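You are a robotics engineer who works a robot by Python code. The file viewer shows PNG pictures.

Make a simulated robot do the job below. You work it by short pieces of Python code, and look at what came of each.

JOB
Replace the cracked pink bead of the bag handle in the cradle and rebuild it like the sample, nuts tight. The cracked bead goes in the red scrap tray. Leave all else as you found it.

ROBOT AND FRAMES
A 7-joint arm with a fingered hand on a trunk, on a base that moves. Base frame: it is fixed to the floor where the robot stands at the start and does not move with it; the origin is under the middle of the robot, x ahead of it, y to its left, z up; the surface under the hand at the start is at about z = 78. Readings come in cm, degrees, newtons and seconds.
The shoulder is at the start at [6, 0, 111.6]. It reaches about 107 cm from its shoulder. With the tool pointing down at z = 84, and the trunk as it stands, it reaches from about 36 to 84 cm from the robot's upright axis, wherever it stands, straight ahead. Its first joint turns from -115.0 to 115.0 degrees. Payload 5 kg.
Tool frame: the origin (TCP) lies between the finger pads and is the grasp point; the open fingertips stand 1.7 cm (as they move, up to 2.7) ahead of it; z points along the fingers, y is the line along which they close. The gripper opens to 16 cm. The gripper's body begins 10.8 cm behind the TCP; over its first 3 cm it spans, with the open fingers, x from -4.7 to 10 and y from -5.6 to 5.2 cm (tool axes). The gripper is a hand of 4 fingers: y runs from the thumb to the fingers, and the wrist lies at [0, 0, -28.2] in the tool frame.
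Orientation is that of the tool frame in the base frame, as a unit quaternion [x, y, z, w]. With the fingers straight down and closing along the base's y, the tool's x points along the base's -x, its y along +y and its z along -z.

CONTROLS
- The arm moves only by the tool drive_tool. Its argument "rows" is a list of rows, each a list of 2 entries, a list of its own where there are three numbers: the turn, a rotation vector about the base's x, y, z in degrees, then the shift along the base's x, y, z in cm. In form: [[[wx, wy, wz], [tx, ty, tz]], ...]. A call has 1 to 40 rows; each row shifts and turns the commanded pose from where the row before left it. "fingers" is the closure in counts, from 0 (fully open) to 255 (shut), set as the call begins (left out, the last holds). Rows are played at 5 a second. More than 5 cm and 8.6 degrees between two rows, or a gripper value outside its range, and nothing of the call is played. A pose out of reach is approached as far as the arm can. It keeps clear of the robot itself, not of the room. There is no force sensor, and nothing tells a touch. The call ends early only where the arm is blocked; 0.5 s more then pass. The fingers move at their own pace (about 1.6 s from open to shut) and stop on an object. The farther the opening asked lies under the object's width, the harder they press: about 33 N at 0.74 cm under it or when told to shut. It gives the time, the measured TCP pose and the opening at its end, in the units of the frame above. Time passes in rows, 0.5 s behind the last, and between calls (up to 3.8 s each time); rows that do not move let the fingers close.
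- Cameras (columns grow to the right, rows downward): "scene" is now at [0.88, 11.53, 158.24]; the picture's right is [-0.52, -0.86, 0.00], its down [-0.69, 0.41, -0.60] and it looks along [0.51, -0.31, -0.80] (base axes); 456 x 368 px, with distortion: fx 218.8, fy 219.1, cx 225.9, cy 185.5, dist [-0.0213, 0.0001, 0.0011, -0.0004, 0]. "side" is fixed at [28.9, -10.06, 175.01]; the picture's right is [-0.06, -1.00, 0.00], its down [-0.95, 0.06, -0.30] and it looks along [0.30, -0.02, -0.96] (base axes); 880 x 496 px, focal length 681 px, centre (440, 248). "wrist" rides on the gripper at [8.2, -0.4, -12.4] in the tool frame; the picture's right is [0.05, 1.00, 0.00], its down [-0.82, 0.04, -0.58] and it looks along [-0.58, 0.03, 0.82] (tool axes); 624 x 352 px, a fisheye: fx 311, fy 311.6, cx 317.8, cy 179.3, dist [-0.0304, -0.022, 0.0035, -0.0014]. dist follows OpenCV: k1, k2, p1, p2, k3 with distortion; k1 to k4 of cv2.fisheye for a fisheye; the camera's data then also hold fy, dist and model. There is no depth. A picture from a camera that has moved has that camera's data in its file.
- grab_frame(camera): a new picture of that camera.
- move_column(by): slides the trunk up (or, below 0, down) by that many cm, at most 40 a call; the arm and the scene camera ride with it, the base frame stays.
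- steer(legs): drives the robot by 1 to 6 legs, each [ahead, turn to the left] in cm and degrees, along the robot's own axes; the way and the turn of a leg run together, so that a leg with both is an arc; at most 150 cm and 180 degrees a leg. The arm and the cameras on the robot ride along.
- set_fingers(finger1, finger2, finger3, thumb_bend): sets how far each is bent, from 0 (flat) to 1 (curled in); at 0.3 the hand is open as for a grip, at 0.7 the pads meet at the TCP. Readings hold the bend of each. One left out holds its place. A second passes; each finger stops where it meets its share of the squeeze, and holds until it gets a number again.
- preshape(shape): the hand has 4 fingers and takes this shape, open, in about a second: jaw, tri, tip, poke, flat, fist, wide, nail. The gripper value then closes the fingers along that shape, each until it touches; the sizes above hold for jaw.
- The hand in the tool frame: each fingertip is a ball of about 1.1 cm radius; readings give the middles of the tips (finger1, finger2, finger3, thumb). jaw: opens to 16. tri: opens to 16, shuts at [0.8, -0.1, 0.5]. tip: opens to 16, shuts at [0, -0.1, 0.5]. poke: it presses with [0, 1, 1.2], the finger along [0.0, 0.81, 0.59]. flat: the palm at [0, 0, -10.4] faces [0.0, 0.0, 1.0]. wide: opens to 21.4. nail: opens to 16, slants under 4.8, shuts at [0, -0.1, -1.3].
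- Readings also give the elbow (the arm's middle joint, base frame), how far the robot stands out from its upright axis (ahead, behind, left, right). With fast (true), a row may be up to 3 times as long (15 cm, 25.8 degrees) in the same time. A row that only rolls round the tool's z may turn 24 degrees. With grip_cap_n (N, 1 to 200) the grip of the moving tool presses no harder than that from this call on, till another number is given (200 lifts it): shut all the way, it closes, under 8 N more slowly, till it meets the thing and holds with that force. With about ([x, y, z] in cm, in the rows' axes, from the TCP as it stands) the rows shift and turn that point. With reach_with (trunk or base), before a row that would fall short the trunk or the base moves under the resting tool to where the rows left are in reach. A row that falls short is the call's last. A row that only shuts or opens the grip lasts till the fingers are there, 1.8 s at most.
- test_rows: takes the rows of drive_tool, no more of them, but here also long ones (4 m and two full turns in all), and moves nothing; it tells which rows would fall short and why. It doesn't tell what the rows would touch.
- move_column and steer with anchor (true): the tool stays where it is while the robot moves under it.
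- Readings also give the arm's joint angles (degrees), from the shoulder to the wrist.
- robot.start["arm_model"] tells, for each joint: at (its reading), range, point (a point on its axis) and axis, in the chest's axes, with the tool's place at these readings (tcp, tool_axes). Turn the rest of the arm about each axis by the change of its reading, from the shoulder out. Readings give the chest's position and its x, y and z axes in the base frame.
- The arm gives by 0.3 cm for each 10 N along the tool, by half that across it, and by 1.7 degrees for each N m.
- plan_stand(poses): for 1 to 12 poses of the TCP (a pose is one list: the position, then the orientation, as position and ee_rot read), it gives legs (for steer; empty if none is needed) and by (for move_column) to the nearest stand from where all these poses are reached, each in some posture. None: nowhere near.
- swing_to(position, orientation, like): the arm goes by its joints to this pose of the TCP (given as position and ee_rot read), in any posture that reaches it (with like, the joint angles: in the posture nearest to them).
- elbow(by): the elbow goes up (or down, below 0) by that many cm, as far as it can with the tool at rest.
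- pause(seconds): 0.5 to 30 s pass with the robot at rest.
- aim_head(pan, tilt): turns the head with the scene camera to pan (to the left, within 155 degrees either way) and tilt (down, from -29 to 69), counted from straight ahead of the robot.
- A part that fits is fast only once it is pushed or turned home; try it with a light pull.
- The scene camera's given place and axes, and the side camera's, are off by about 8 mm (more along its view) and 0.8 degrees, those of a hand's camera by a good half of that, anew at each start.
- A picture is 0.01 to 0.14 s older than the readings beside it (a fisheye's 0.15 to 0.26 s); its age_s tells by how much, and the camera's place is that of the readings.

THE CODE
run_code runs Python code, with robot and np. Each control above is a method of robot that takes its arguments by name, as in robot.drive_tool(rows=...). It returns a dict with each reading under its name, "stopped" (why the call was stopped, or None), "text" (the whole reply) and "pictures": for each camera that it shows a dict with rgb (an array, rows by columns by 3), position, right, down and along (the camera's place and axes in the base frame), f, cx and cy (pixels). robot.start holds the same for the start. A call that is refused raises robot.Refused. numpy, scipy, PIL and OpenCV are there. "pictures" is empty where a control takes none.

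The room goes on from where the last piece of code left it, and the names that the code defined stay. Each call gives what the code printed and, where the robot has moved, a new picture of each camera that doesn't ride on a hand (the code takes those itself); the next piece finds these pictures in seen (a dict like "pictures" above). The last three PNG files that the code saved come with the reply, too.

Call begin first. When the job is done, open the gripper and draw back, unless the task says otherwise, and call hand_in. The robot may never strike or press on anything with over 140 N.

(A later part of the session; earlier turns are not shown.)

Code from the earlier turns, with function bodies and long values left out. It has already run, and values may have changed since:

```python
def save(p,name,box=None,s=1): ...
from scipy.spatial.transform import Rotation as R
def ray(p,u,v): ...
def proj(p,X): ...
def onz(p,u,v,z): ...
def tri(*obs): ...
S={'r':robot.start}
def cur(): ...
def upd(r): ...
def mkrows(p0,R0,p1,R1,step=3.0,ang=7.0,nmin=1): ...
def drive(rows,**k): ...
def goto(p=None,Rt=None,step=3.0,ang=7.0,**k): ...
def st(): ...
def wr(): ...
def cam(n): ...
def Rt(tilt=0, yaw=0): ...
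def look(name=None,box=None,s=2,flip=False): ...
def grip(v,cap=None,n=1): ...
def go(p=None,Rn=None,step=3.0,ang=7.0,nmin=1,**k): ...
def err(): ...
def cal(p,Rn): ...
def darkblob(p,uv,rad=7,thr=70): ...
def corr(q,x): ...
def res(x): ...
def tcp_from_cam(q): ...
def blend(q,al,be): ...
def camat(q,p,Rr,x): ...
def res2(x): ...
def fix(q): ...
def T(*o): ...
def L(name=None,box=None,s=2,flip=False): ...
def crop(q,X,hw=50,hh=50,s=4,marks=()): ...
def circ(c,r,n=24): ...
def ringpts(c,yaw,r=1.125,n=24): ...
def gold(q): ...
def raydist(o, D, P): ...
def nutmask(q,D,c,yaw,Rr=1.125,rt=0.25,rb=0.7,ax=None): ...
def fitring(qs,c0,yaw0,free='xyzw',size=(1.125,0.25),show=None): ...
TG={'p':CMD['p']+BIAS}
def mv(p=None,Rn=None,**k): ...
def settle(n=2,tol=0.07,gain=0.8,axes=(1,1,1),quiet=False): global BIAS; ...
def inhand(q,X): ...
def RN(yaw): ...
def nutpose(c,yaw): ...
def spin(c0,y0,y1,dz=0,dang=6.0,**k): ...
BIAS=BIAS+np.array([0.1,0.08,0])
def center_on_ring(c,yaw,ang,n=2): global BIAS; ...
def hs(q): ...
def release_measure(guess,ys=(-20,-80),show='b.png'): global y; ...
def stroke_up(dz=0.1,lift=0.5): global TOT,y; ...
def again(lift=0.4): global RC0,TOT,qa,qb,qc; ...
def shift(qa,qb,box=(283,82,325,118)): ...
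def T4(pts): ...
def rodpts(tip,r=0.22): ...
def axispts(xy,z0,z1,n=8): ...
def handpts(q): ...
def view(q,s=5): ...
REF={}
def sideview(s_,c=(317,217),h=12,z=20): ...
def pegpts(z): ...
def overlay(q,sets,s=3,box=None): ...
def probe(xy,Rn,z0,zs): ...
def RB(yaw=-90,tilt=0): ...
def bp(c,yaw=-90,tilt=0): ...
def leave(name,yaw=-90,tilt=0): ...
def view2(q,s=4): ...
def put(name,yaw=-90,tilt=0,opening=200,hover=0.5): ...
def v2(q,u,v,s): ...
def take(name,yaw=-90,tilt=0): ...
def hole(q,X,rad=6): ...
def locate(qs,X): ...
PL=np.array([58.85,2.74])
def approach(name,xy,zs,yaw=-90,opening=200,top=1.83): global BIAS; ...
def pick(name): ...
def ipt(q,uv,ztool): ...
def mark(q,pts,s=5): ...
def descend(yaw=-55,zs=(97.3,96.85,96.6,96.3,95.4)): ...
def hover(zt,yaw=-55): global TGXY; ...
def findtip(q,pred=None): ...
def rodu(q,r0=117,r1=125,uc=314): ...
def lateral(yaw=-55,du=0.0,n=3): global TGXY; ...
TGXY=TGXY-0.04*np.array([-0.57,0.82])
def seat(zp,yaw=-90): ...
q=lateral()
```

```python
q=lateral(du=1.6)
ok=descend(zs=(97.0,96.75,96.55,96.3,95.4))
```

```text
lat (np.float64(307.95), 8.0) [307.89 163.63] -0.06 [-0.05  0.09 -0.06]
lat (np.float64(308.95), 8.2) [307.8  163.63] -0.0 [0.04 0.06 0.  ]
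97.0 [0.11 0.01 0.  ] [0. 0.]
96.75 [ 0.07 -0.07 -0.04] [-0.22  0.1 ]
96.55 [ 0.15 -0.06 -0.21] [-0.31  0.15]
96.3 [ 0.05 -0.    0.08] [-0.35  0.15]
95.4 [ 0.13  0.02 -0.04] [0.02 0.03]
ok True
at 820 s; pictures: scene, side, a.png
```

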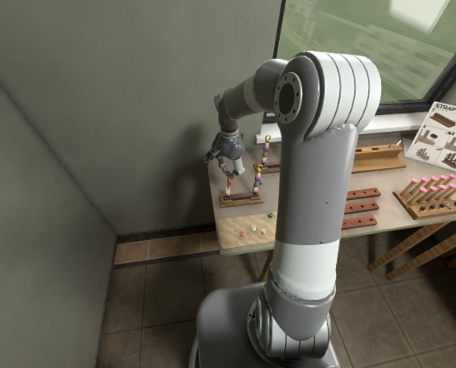

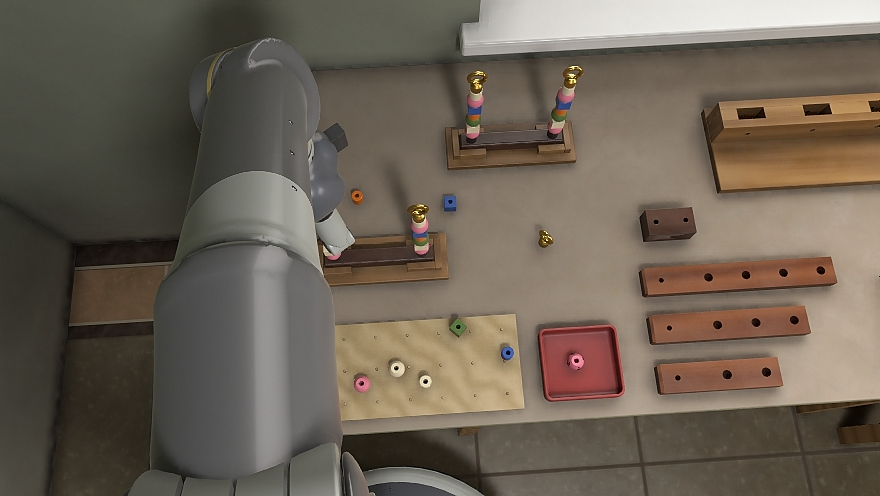

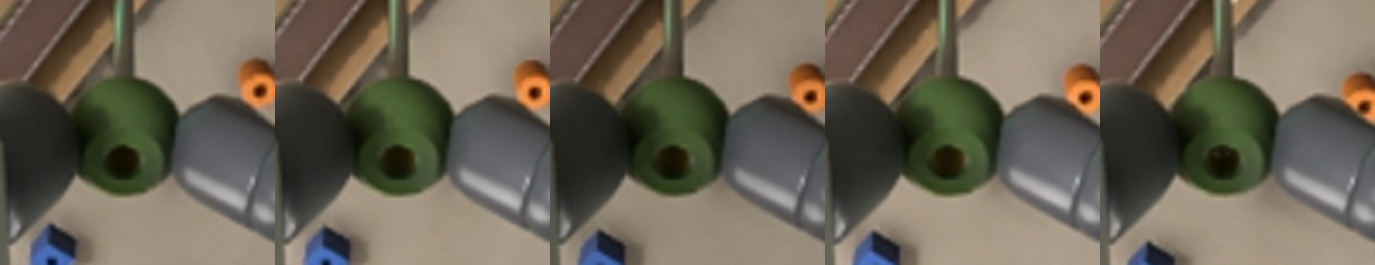

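```python
def seat(zp,yaw=-55):
    off=R.from_euler('z',yaw+55,degrees=True).apply(np.r_[TGXY-PL,0])[:2]
    mv(*bp((*TGXY,max(zp,94.5)),-55),step=0.5)
    mv(*bp((*(PL+off),zp),yaw),step=0.7,ang=5); q=L(); print(q['p']-TG['p'],S['r']['gripper_width']); ims=[view2(q,4)]
    grip(210,None,2); grip(195,None,1); q=L(); ims.append(view2(q,4))
    mv(*bp((*PL,101),yaw),step=2); q=L(); ims.append(view2(q,4))
    save(np.hstack(ims),'b.png')
seat(88.55)
mv(*bp((68.9,-0.3,101),-90)); q=approach('orange',(68.88,-0.33),78.0,top=1.85)
save(view2(q,5),'a.png')
```

```text
[-0.07 -0.06 -0.12] 1.61
seen at [68.8  -0.4  79.85]
 off [ 0.14 -0.01] z 1.9533382051552337
 off [ 0.05 -0.04] z 2.0088754677589833
tri (array([68.84, -0.45, 79.75]), [0.04, 0.04])
at 839 s; pictures: scene, side, b.png, a.png
```

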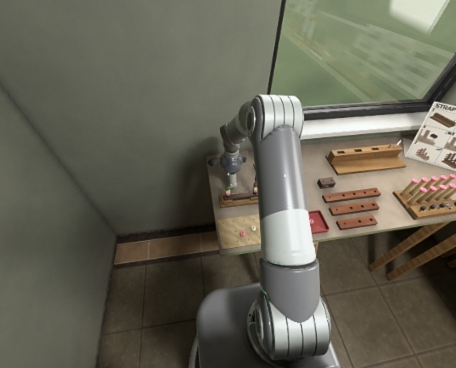

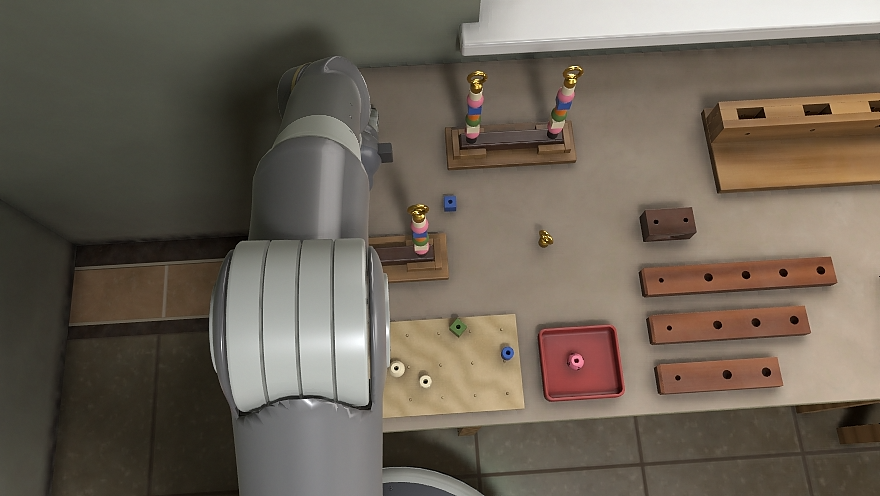

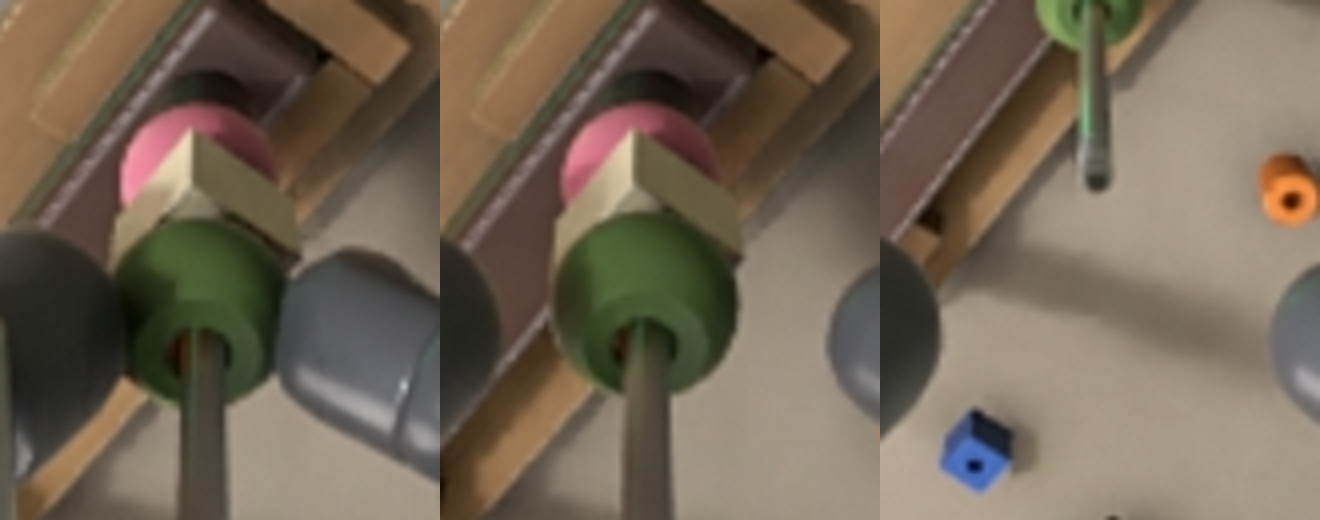

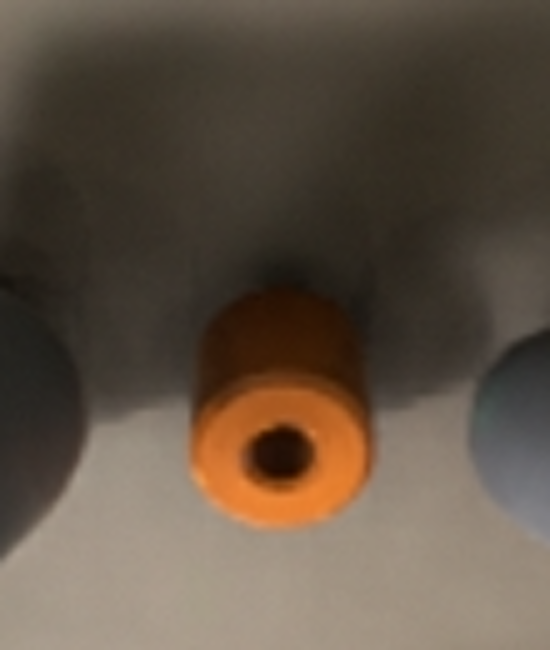

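```python
pick('orange')
mv(TG['p']+[0,0,4],step=1.5); mv(*bp((68.9,0,103),-80)); hover(0.18)
mv(*bp((*TGXY,97.2+1.52),-55),step=0.8); q=lateral(); save(mark(q,[(rodu(q)[0],121)],5),'a.png')
```

```text
1.21 [[3.06, 9.88, 0.32], [-0.06, 1.55, 0.59], [-2.96, 9.86, 0.3], [-0.05, -1.86, 0.44]] [ 0.08  0.05 -0.02]
1.21
[315.51 165.36] [313.69 166.27] [313.7  166.25] err [-0.09 -0.08 -0.  ] [ 0.07  0.07 -0.  ] bias [ 0.56  0.07 -0.12]
[314.69 119.06] [314.63 167.01] tip [58.76  2.71 96.85] off [0.09 0.04 0.  ]
[313.81 120.44] [314.6  167.01] tip [58.94  2.76 96.85] off [-0.04 -0.    0.  ]
lat (np.float64(313.45), 9.0) [314.43 167.01] -0.03 [-0.04 -0.05  0.19]
at 853 s; pictures: scene, side, c.png, b.png, a.png
```

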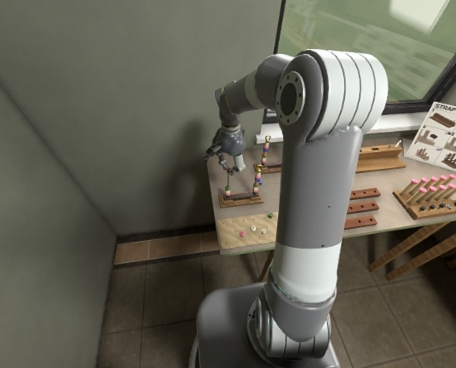

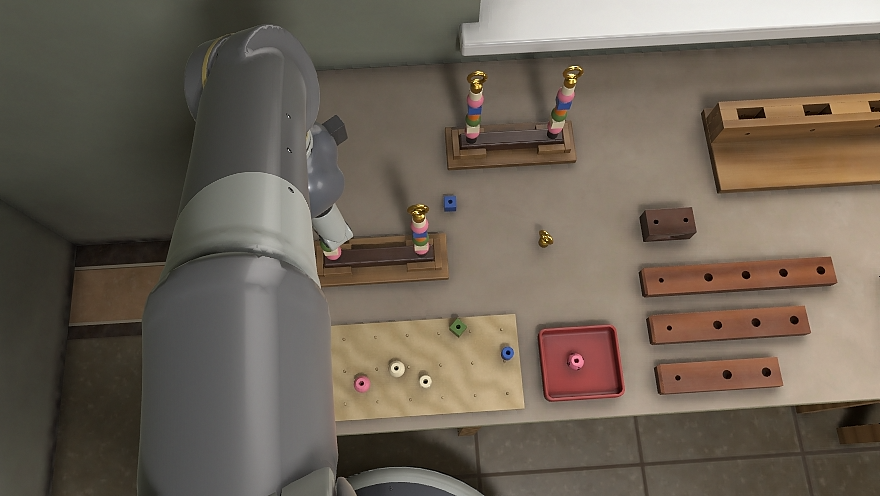

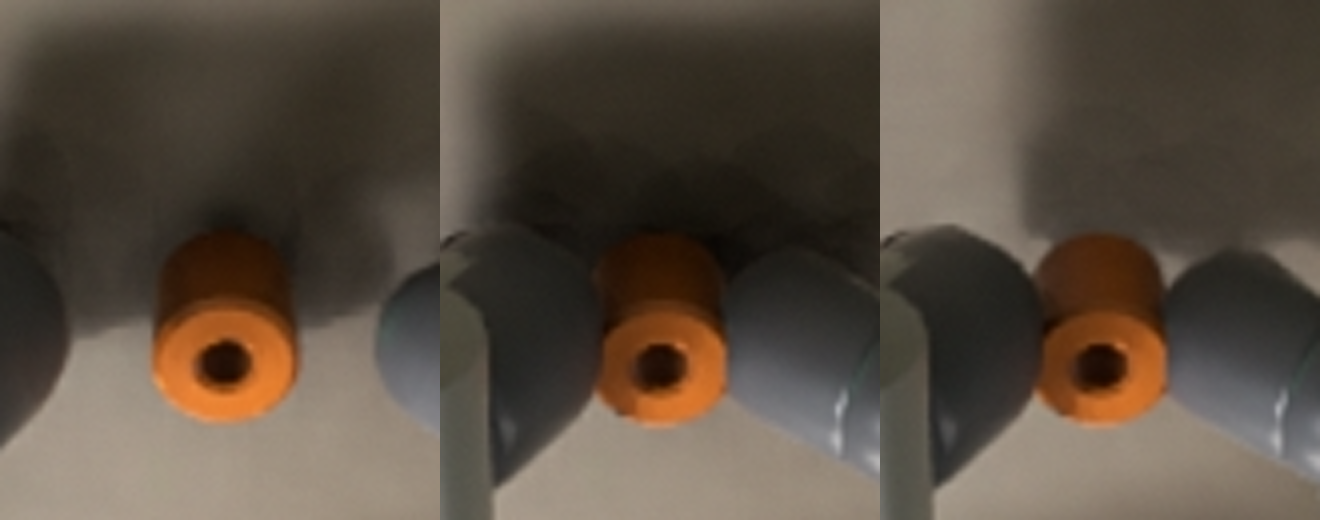

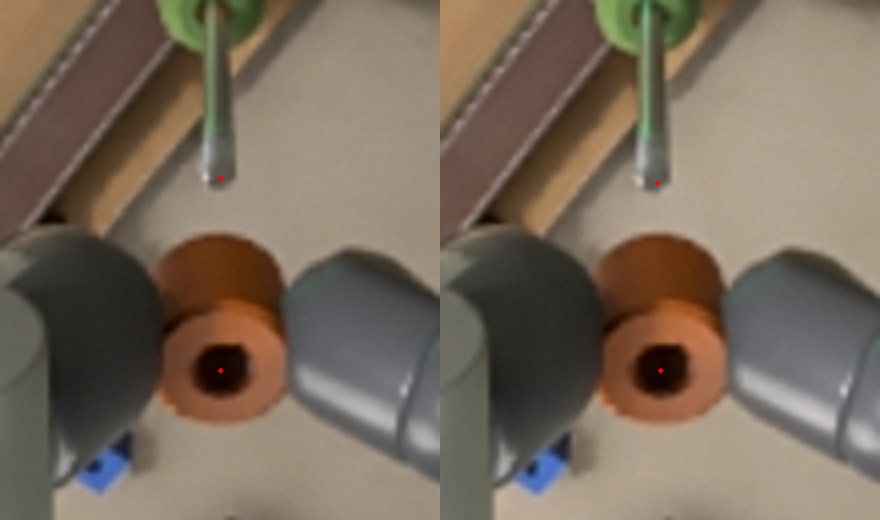

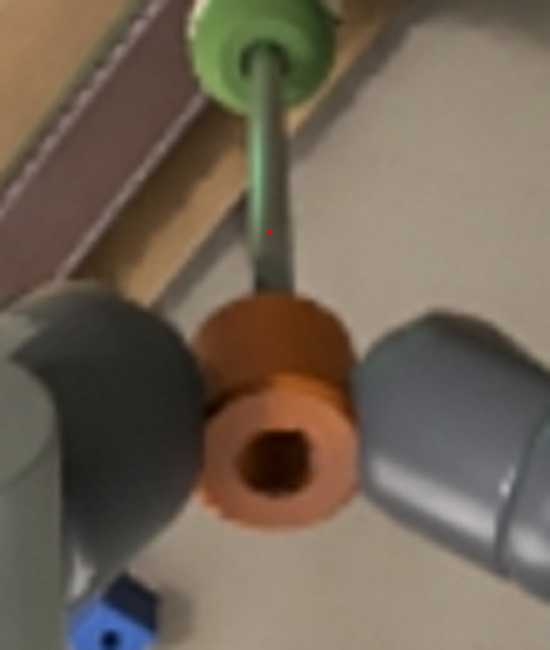

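```python
ok=descend(zs=(97.0,96.75,96.55,96.3,95.4))
if ok:
    seat(90.3)
    mv(*bp((*PL,104),-55)); mv(*bp((67.3,-13,104),0)); q=L(); b=hole(q,np.array([67.3,-14.5,79.8]),14); X=onz(q,*b,79.82); print(X)
    save(overlay(q,[([X],(255,0,0))],2),'c.png')
```

```text
97.0 [-0.02 -0.08  0.08] [0. 0.]
96.75 [ 0.08 -0.04 -0.02] [-0.06 -0.01]
96.55 [ 0.02  0.   -0.01] [-0.09  0.02]
96.3 [-0.01 -0.1   0.08] [-0.13  0.04]
95.4 [-0.06 -0.08  0.07] [-0.03  0.04]
ok True
[ 0.06 -0.1  -0.09] 1.2
[ 66.85 -14.5   79.82]
at 871 s; pictures: scene, side, a.png, b.png, c.png
```

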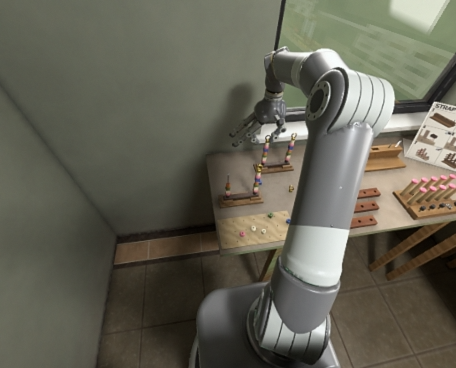

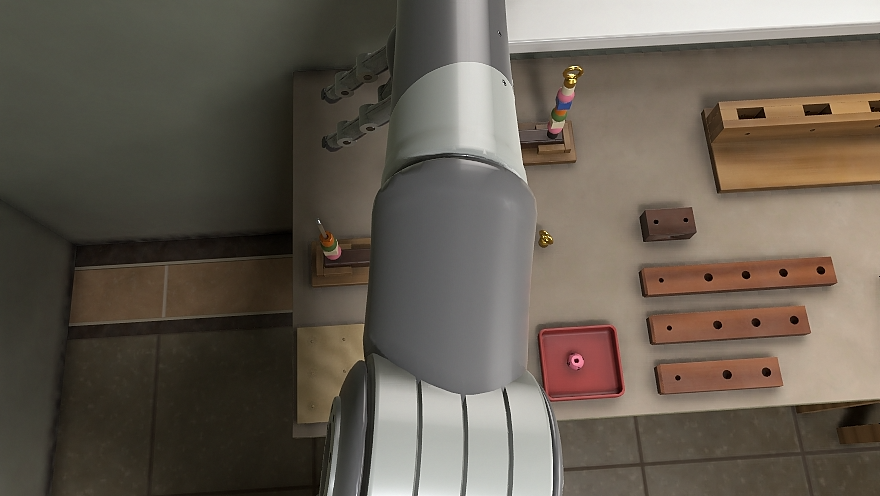

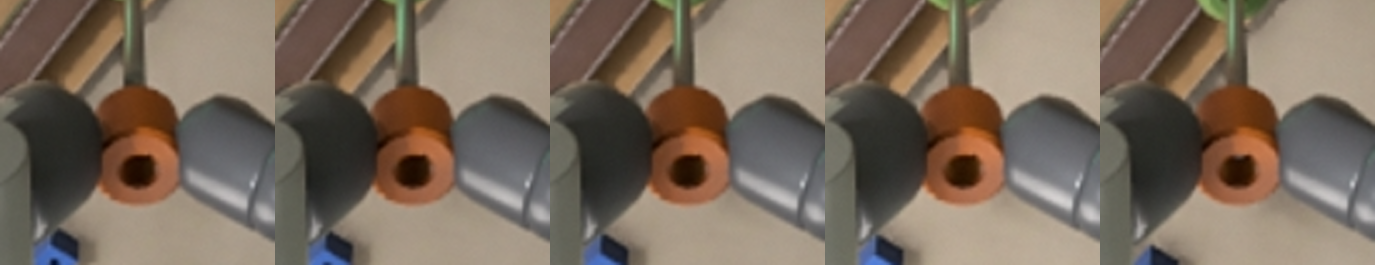

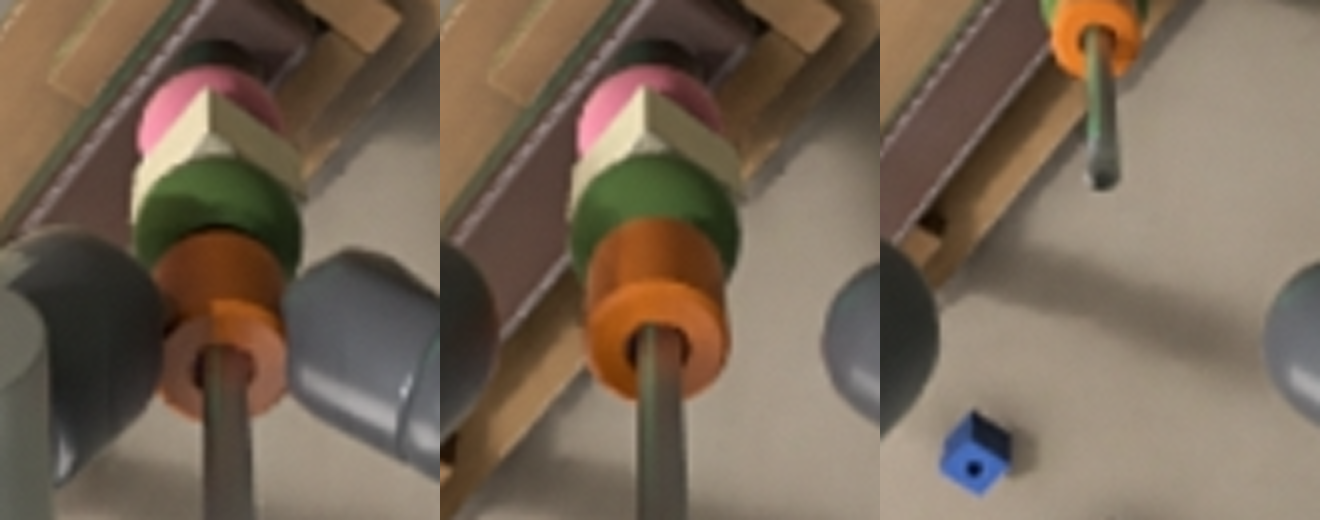

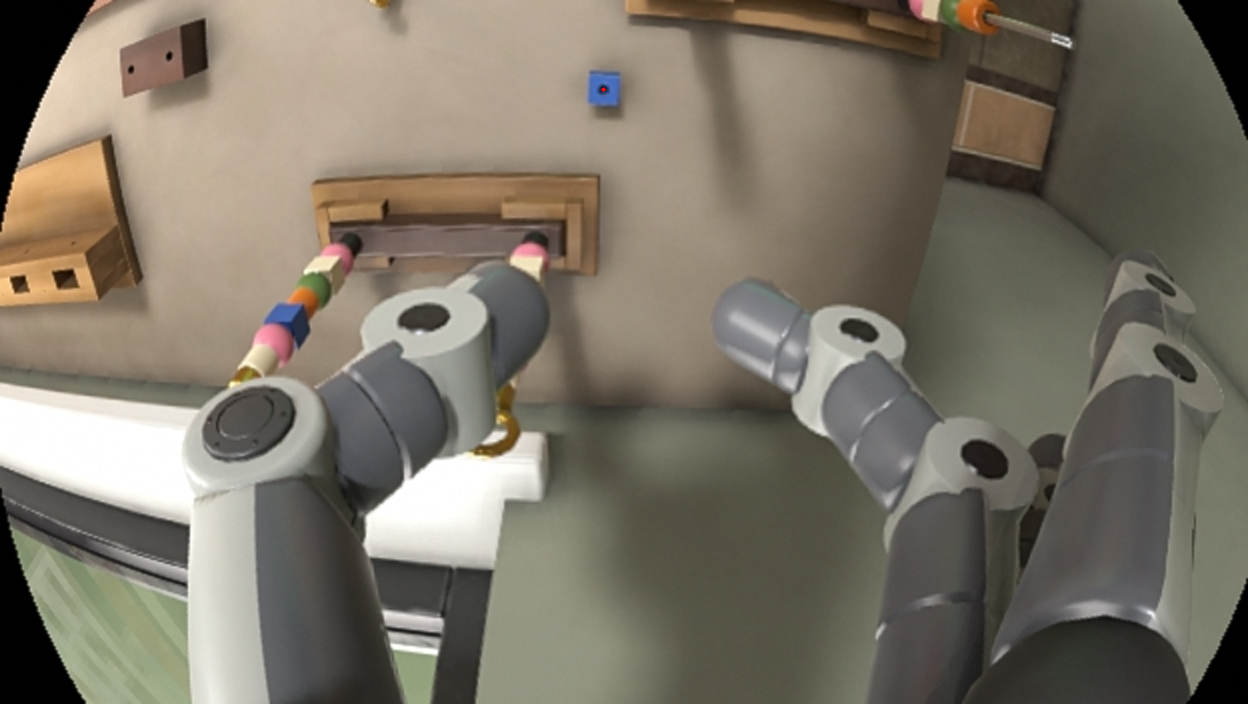

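```python
mv(*bp((66.85,-14.5,104),-3)); mv(*bp((66.85,-14.5,92),-3),step=2); q=L(); print(q['p']-TG['p']); s_=cam('side')
q=approach('blue',(66.85,-14.5),78.0,-3,198,top=1.85)
save(q,'b.png',None,2); save(view2(q,5),'a.png')
```

```text
[ 0.06  0.05 -0.18]
seen at [ 66.9  -14.43  79.85]
 off [-0.04  0.03] z 2.041771215693146
tri (array([ 67.28, -14.42,  79.05]), [0.0, 0.0])
at 881 s; pictures: scene, side, b.png, a.png
```

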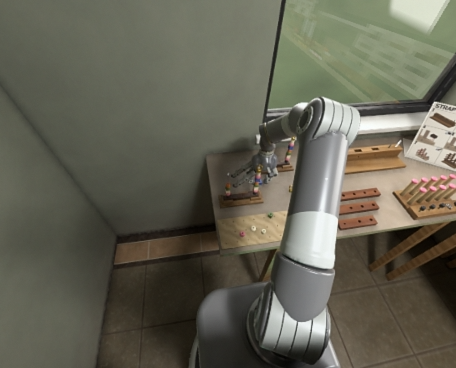

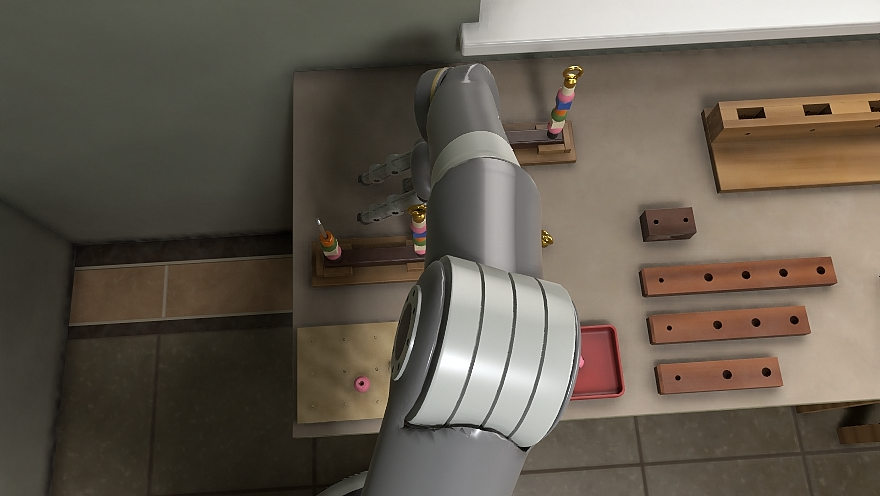

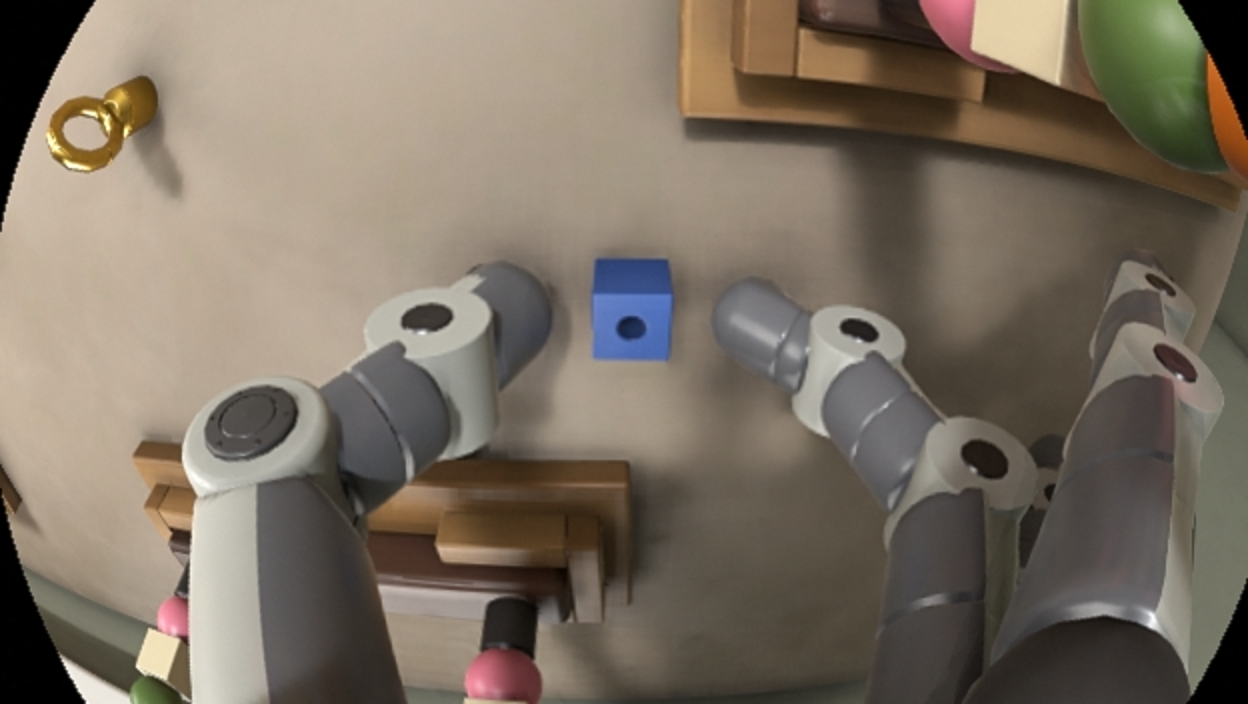

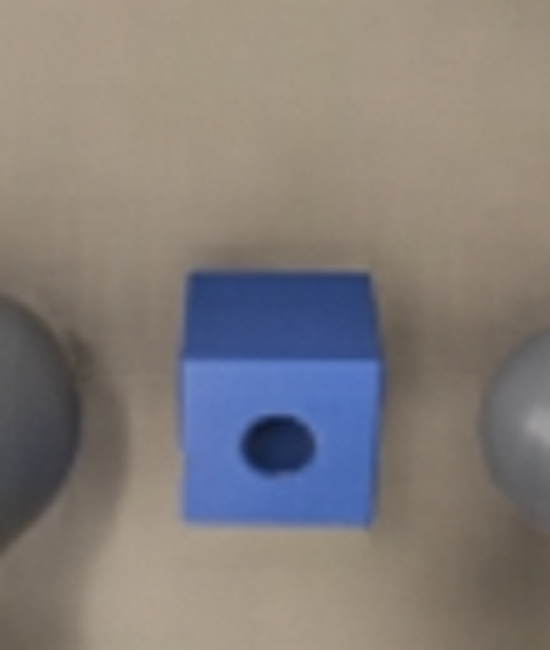

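```python
pick('blue')
mv(*bp((66.9,-14.45,104),-3),step=2); hover(0.22)
mv(*bp((*TGXY,97.2+1.52),-55),step=0.8); q=lateral(); save(mark(q,[(rodu(q)[0],121)],5),'a.png')
```

```text
1.39 [[3.01, 9.51, 0.5], [0.05, 1.53, 0.61], [-3.01, 9.53, 0.45], [0.04, -2.03, 0.36]] [-0.1   0.01  0.02]
1.39
[315.06 163.54] [313.22 163.73] [313.19 163.75] err [0.04 0.05 0.01] [ 0.01 -0.11  0.18] bias [ 0.57  0.03 -0.08]
[313.94 118.81] [315.3  164.14] tip [58.87  2.82 96.85] off [-0.04 -0.02 -0.  ]
lat (np.float64(314.45), 8.8) [315.27 164.13] -0.02 [ 0.01 -0.12  0.13]
at 895 s; pictures: scene, side, c.png, b.png, a.png
```

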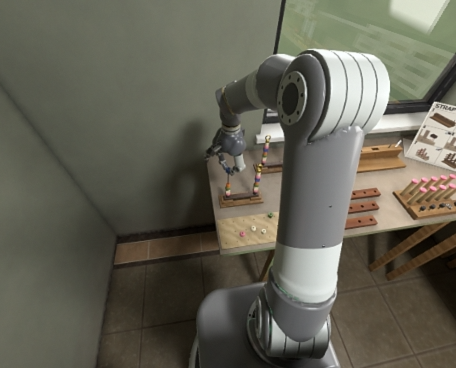

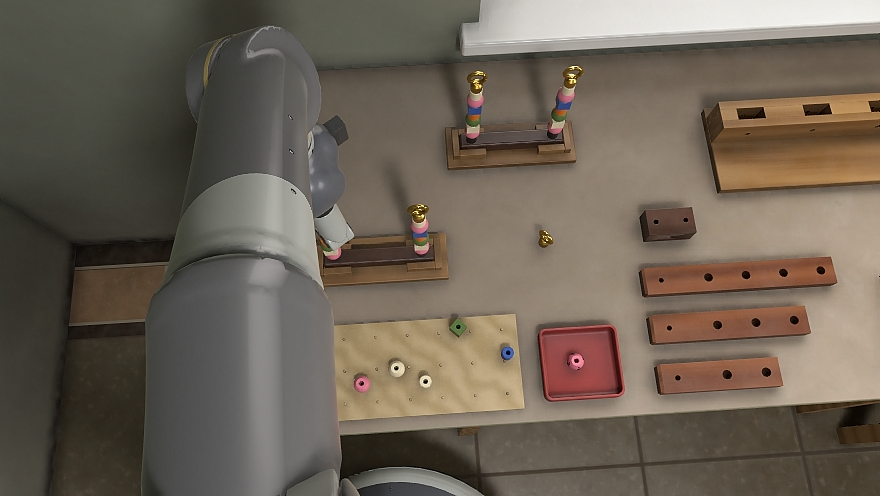

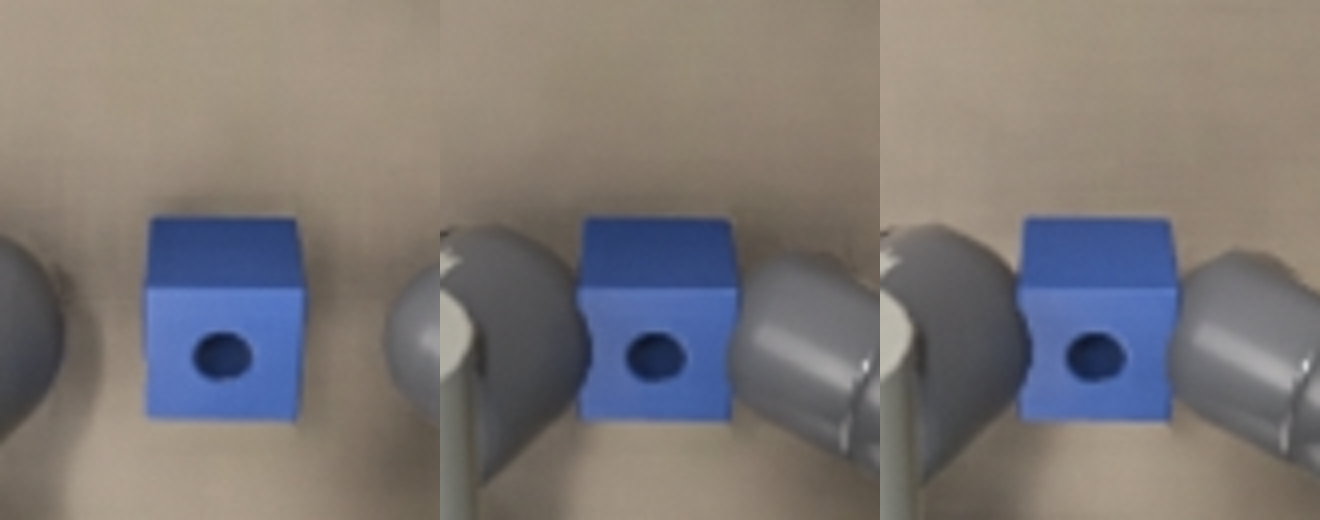

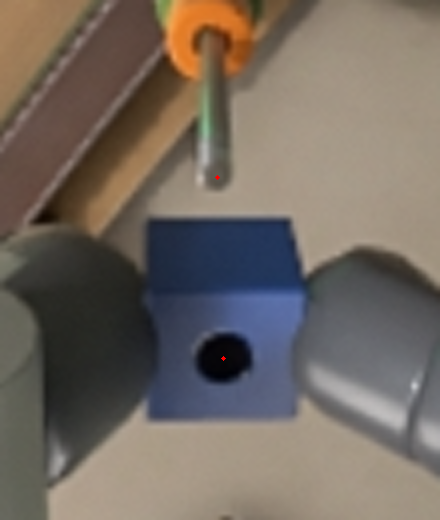

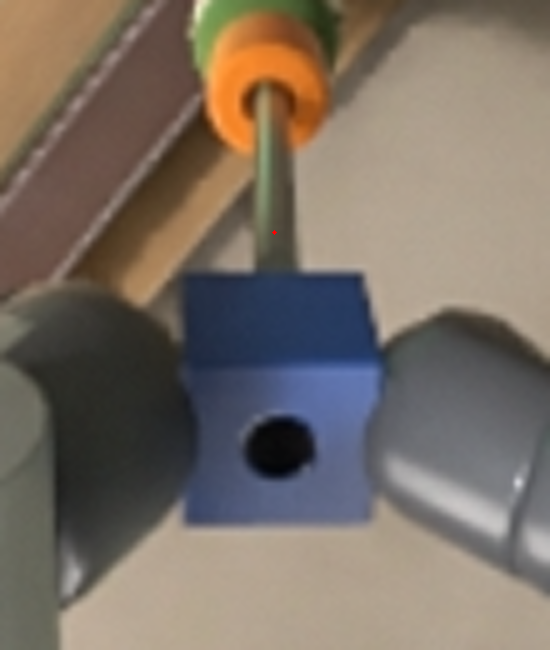

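```python
ok=descend(zs=(97.0,96.75,96.55,96.3,95.4))
if ok:
    seat(92.0,-90)
    mv(*bp((40.5,0,101),-90)); q=approach('pink',(40.55,-0.25),78.45)
    save(view2(q,5),'c.png')
```

```text
97.0 [ 0.01 -0.09  0.04] [0. 0.]
96.75 [ 0.07 -0.05  0.1 ] [-0.06 -0.01]
96.55 [0.1  0.   0.15] [-0.12  0.03]
96.3 [ 0.02 -0.06  0.21] [-0.16  0.01]
95.4 [-0.01 -0.01 -0.02] [-0.1   0.74]
ok True
[-0.   -0.02  0.11] 1.28
seen at [40.78 -0.31 80.28]
 off [0.03 0.03] z 2.1196162299062706
tri (array([40.75, -0.28, 80.33]), [0.03, 0.03])
at 919 s; pictures: scene, side, a.png, b.png, c.png
```

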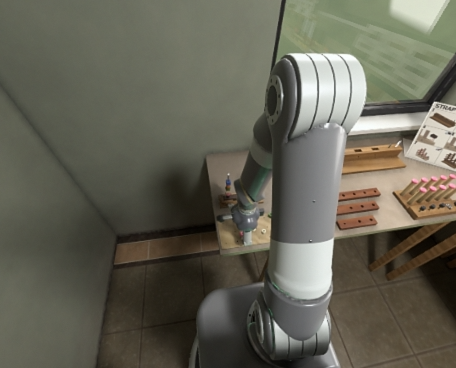

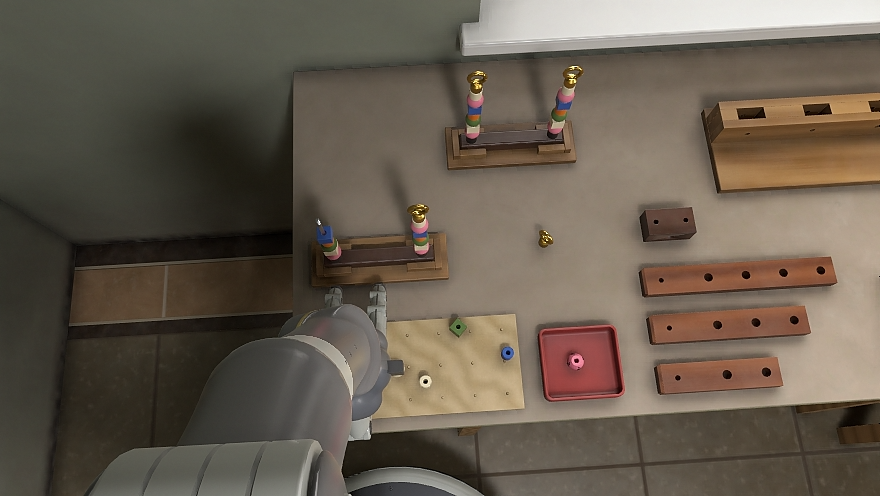

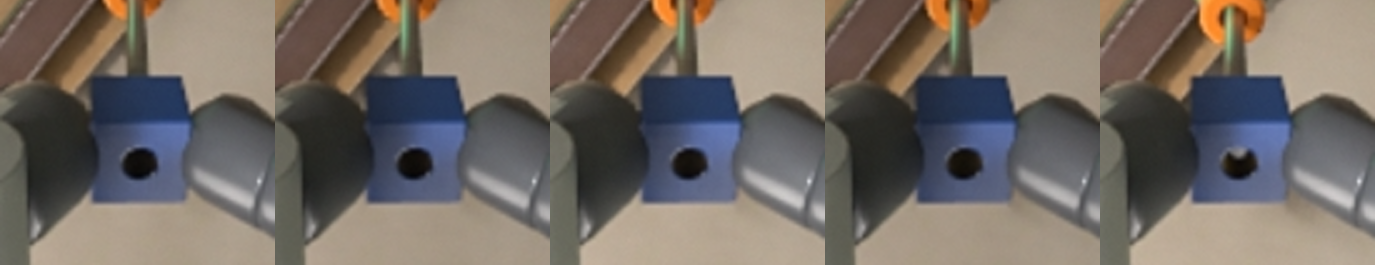

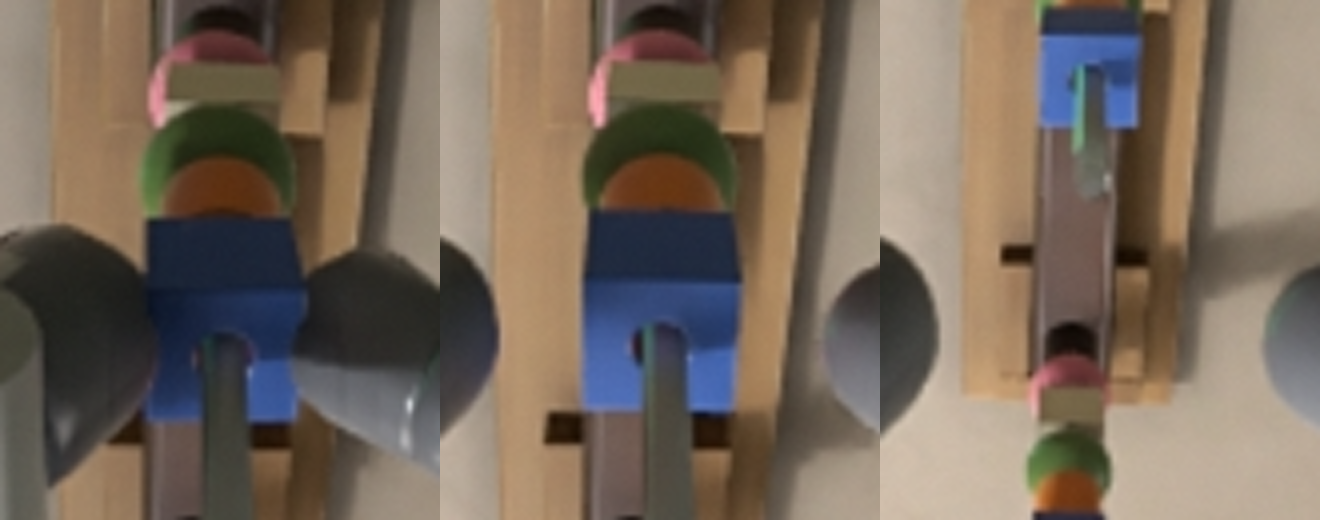

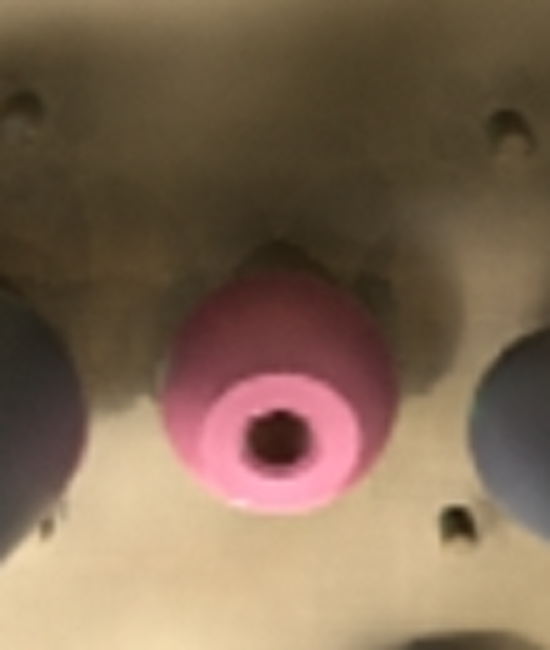

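```python
BIAS=BIAS+[0,0,0.12]; mv(); q=L(); print(q['p'][2]-78.45); REF['pink_pre']=q
pick('pink')
mv(TG['p']+[0,0,4],step=1.5); mv(*bp((41,0,103),-80)); hover(0.28)
mv(*bp((*TGXY,97.2+1.52),-55),step=0.8); q=lateral(); save(mark(q,[(rodu(q)[0],121)],5),'a.png')
```

```text
2.1093655383545666
1.75 [[2.97, 9.34, 0.53], [-0.04, 1.57, 0.61], [-3.07, 9.4, 0.43], [0.07, -2.24, 0.4]] [ 0.    0.07 -0.05]
1.7
[315.39 163.52] [309.98 165.12] [310.37 165.  ] err [-0.01 -0.03 -0.04] [ 0.09 -0.1   0.11] bias [0.51 0.16 0.03]
[313.81 118.69] [310.34 165.68] tip [58.79  2.76 96.85] off [0.13 0.19 0.  ]
[310.81 120.31] [310.35 165.65] tip [58.85  2.81 96.85] off [0.04 0.03 0.  ]
lat (np.float64(308.95), 8.0) [310.33 165.73] -0.05 [0.03 0.05 0.04]
at 935 s; pictures: scene, side, c.png, b.png, a.png
```

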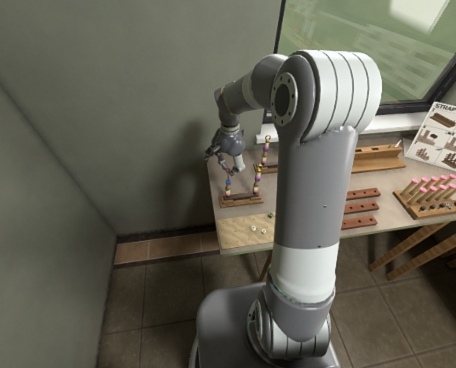

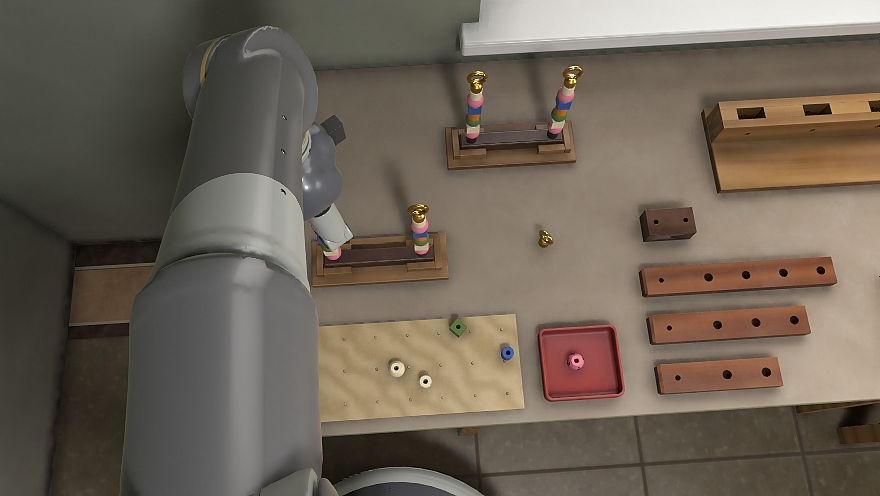

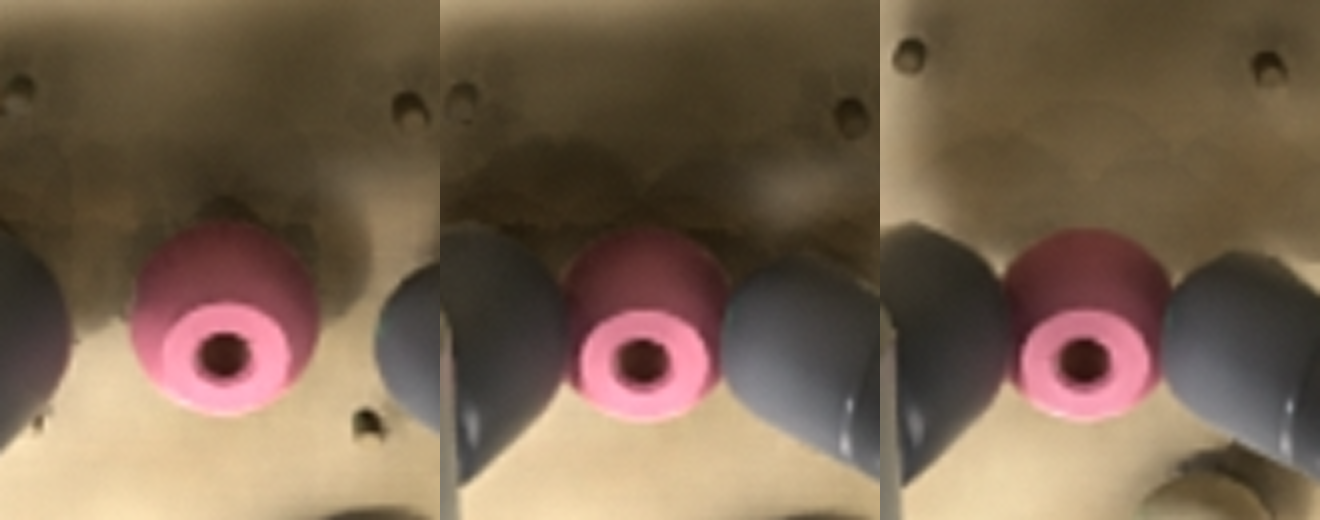

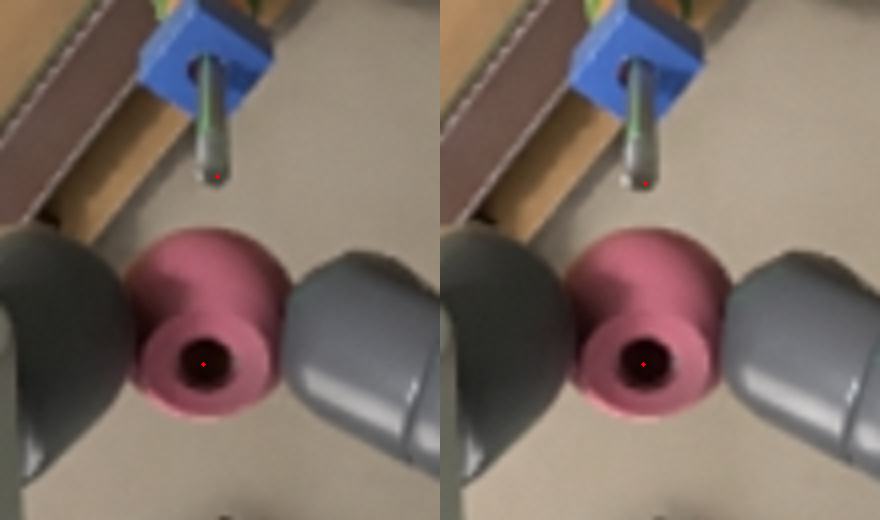

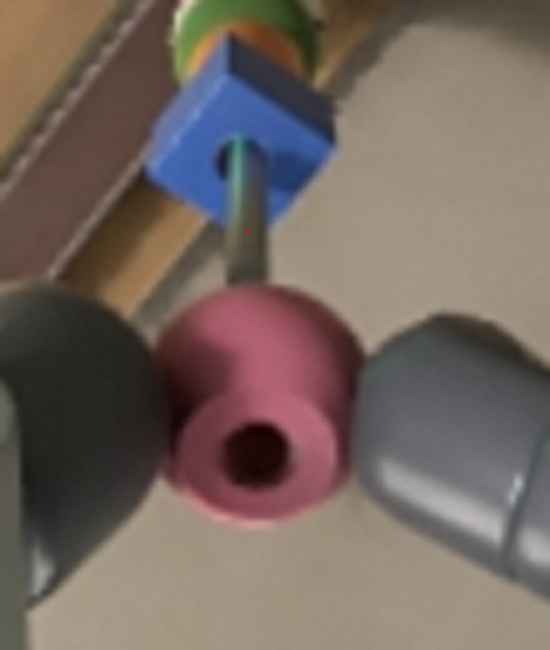

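```python
q=lateral(du=1.3)
ok=descend(zs=(97.0,96.75,96.55,96.3,95.4))
if ok:
    seat(93.85)
    mv(*bp((42,-4,103),-90)); mv(*bp((40.5,-9.2,95),-90)); q=approach('wcyl',(40.5,-9.2),78.45)
    save(np.hstack([view2(q,5)]),'c.png')
```

```text
lat (np.float64(308.95), 8.0) [310.3  165.71] -0.11 [0.03 0.05 0.05]
lat (np.float64(311.05), 8.0) [311.94 165.54] -0.09 [ 0.13 -0.08 -0.04]
lat (np.float64(312.95), 8.0) [311.91 165.54] 0.01 [ 0.06 -0.03 -0.06]
97.0 [ 0.06 -0.11  0.05] [0. 0.]
96.75 [ 0.08 -0.02  0.01] [-0.09  0.04]
96.55 [ 0.04 -0.08 -0.06] [-0.08  0.29]
96.3 [ 0.13 -0.07 -0.02] [-0.33  0.14]
95.4 [ 0.07 -0.1   0.06] [ 0.1  -0.07]
ok True
[ 0.02 -0.14  0.06] 1.59
seen at [40.52 -9.13 80.28]
 off [0.03 0.1 ] z 2.0395338497667694
 off [0.02 0.09] z 2.073934838210093
 off [-0.05  0.06] z 1.9892633070169268
 off [0.02 0.  ] z 1.9755696289782918
tri (array([40.5 , -9.28, 79.97]), [0.03, 0.03])
at 964 s; pictures: scene, side, a.png, b.png, c.png
```

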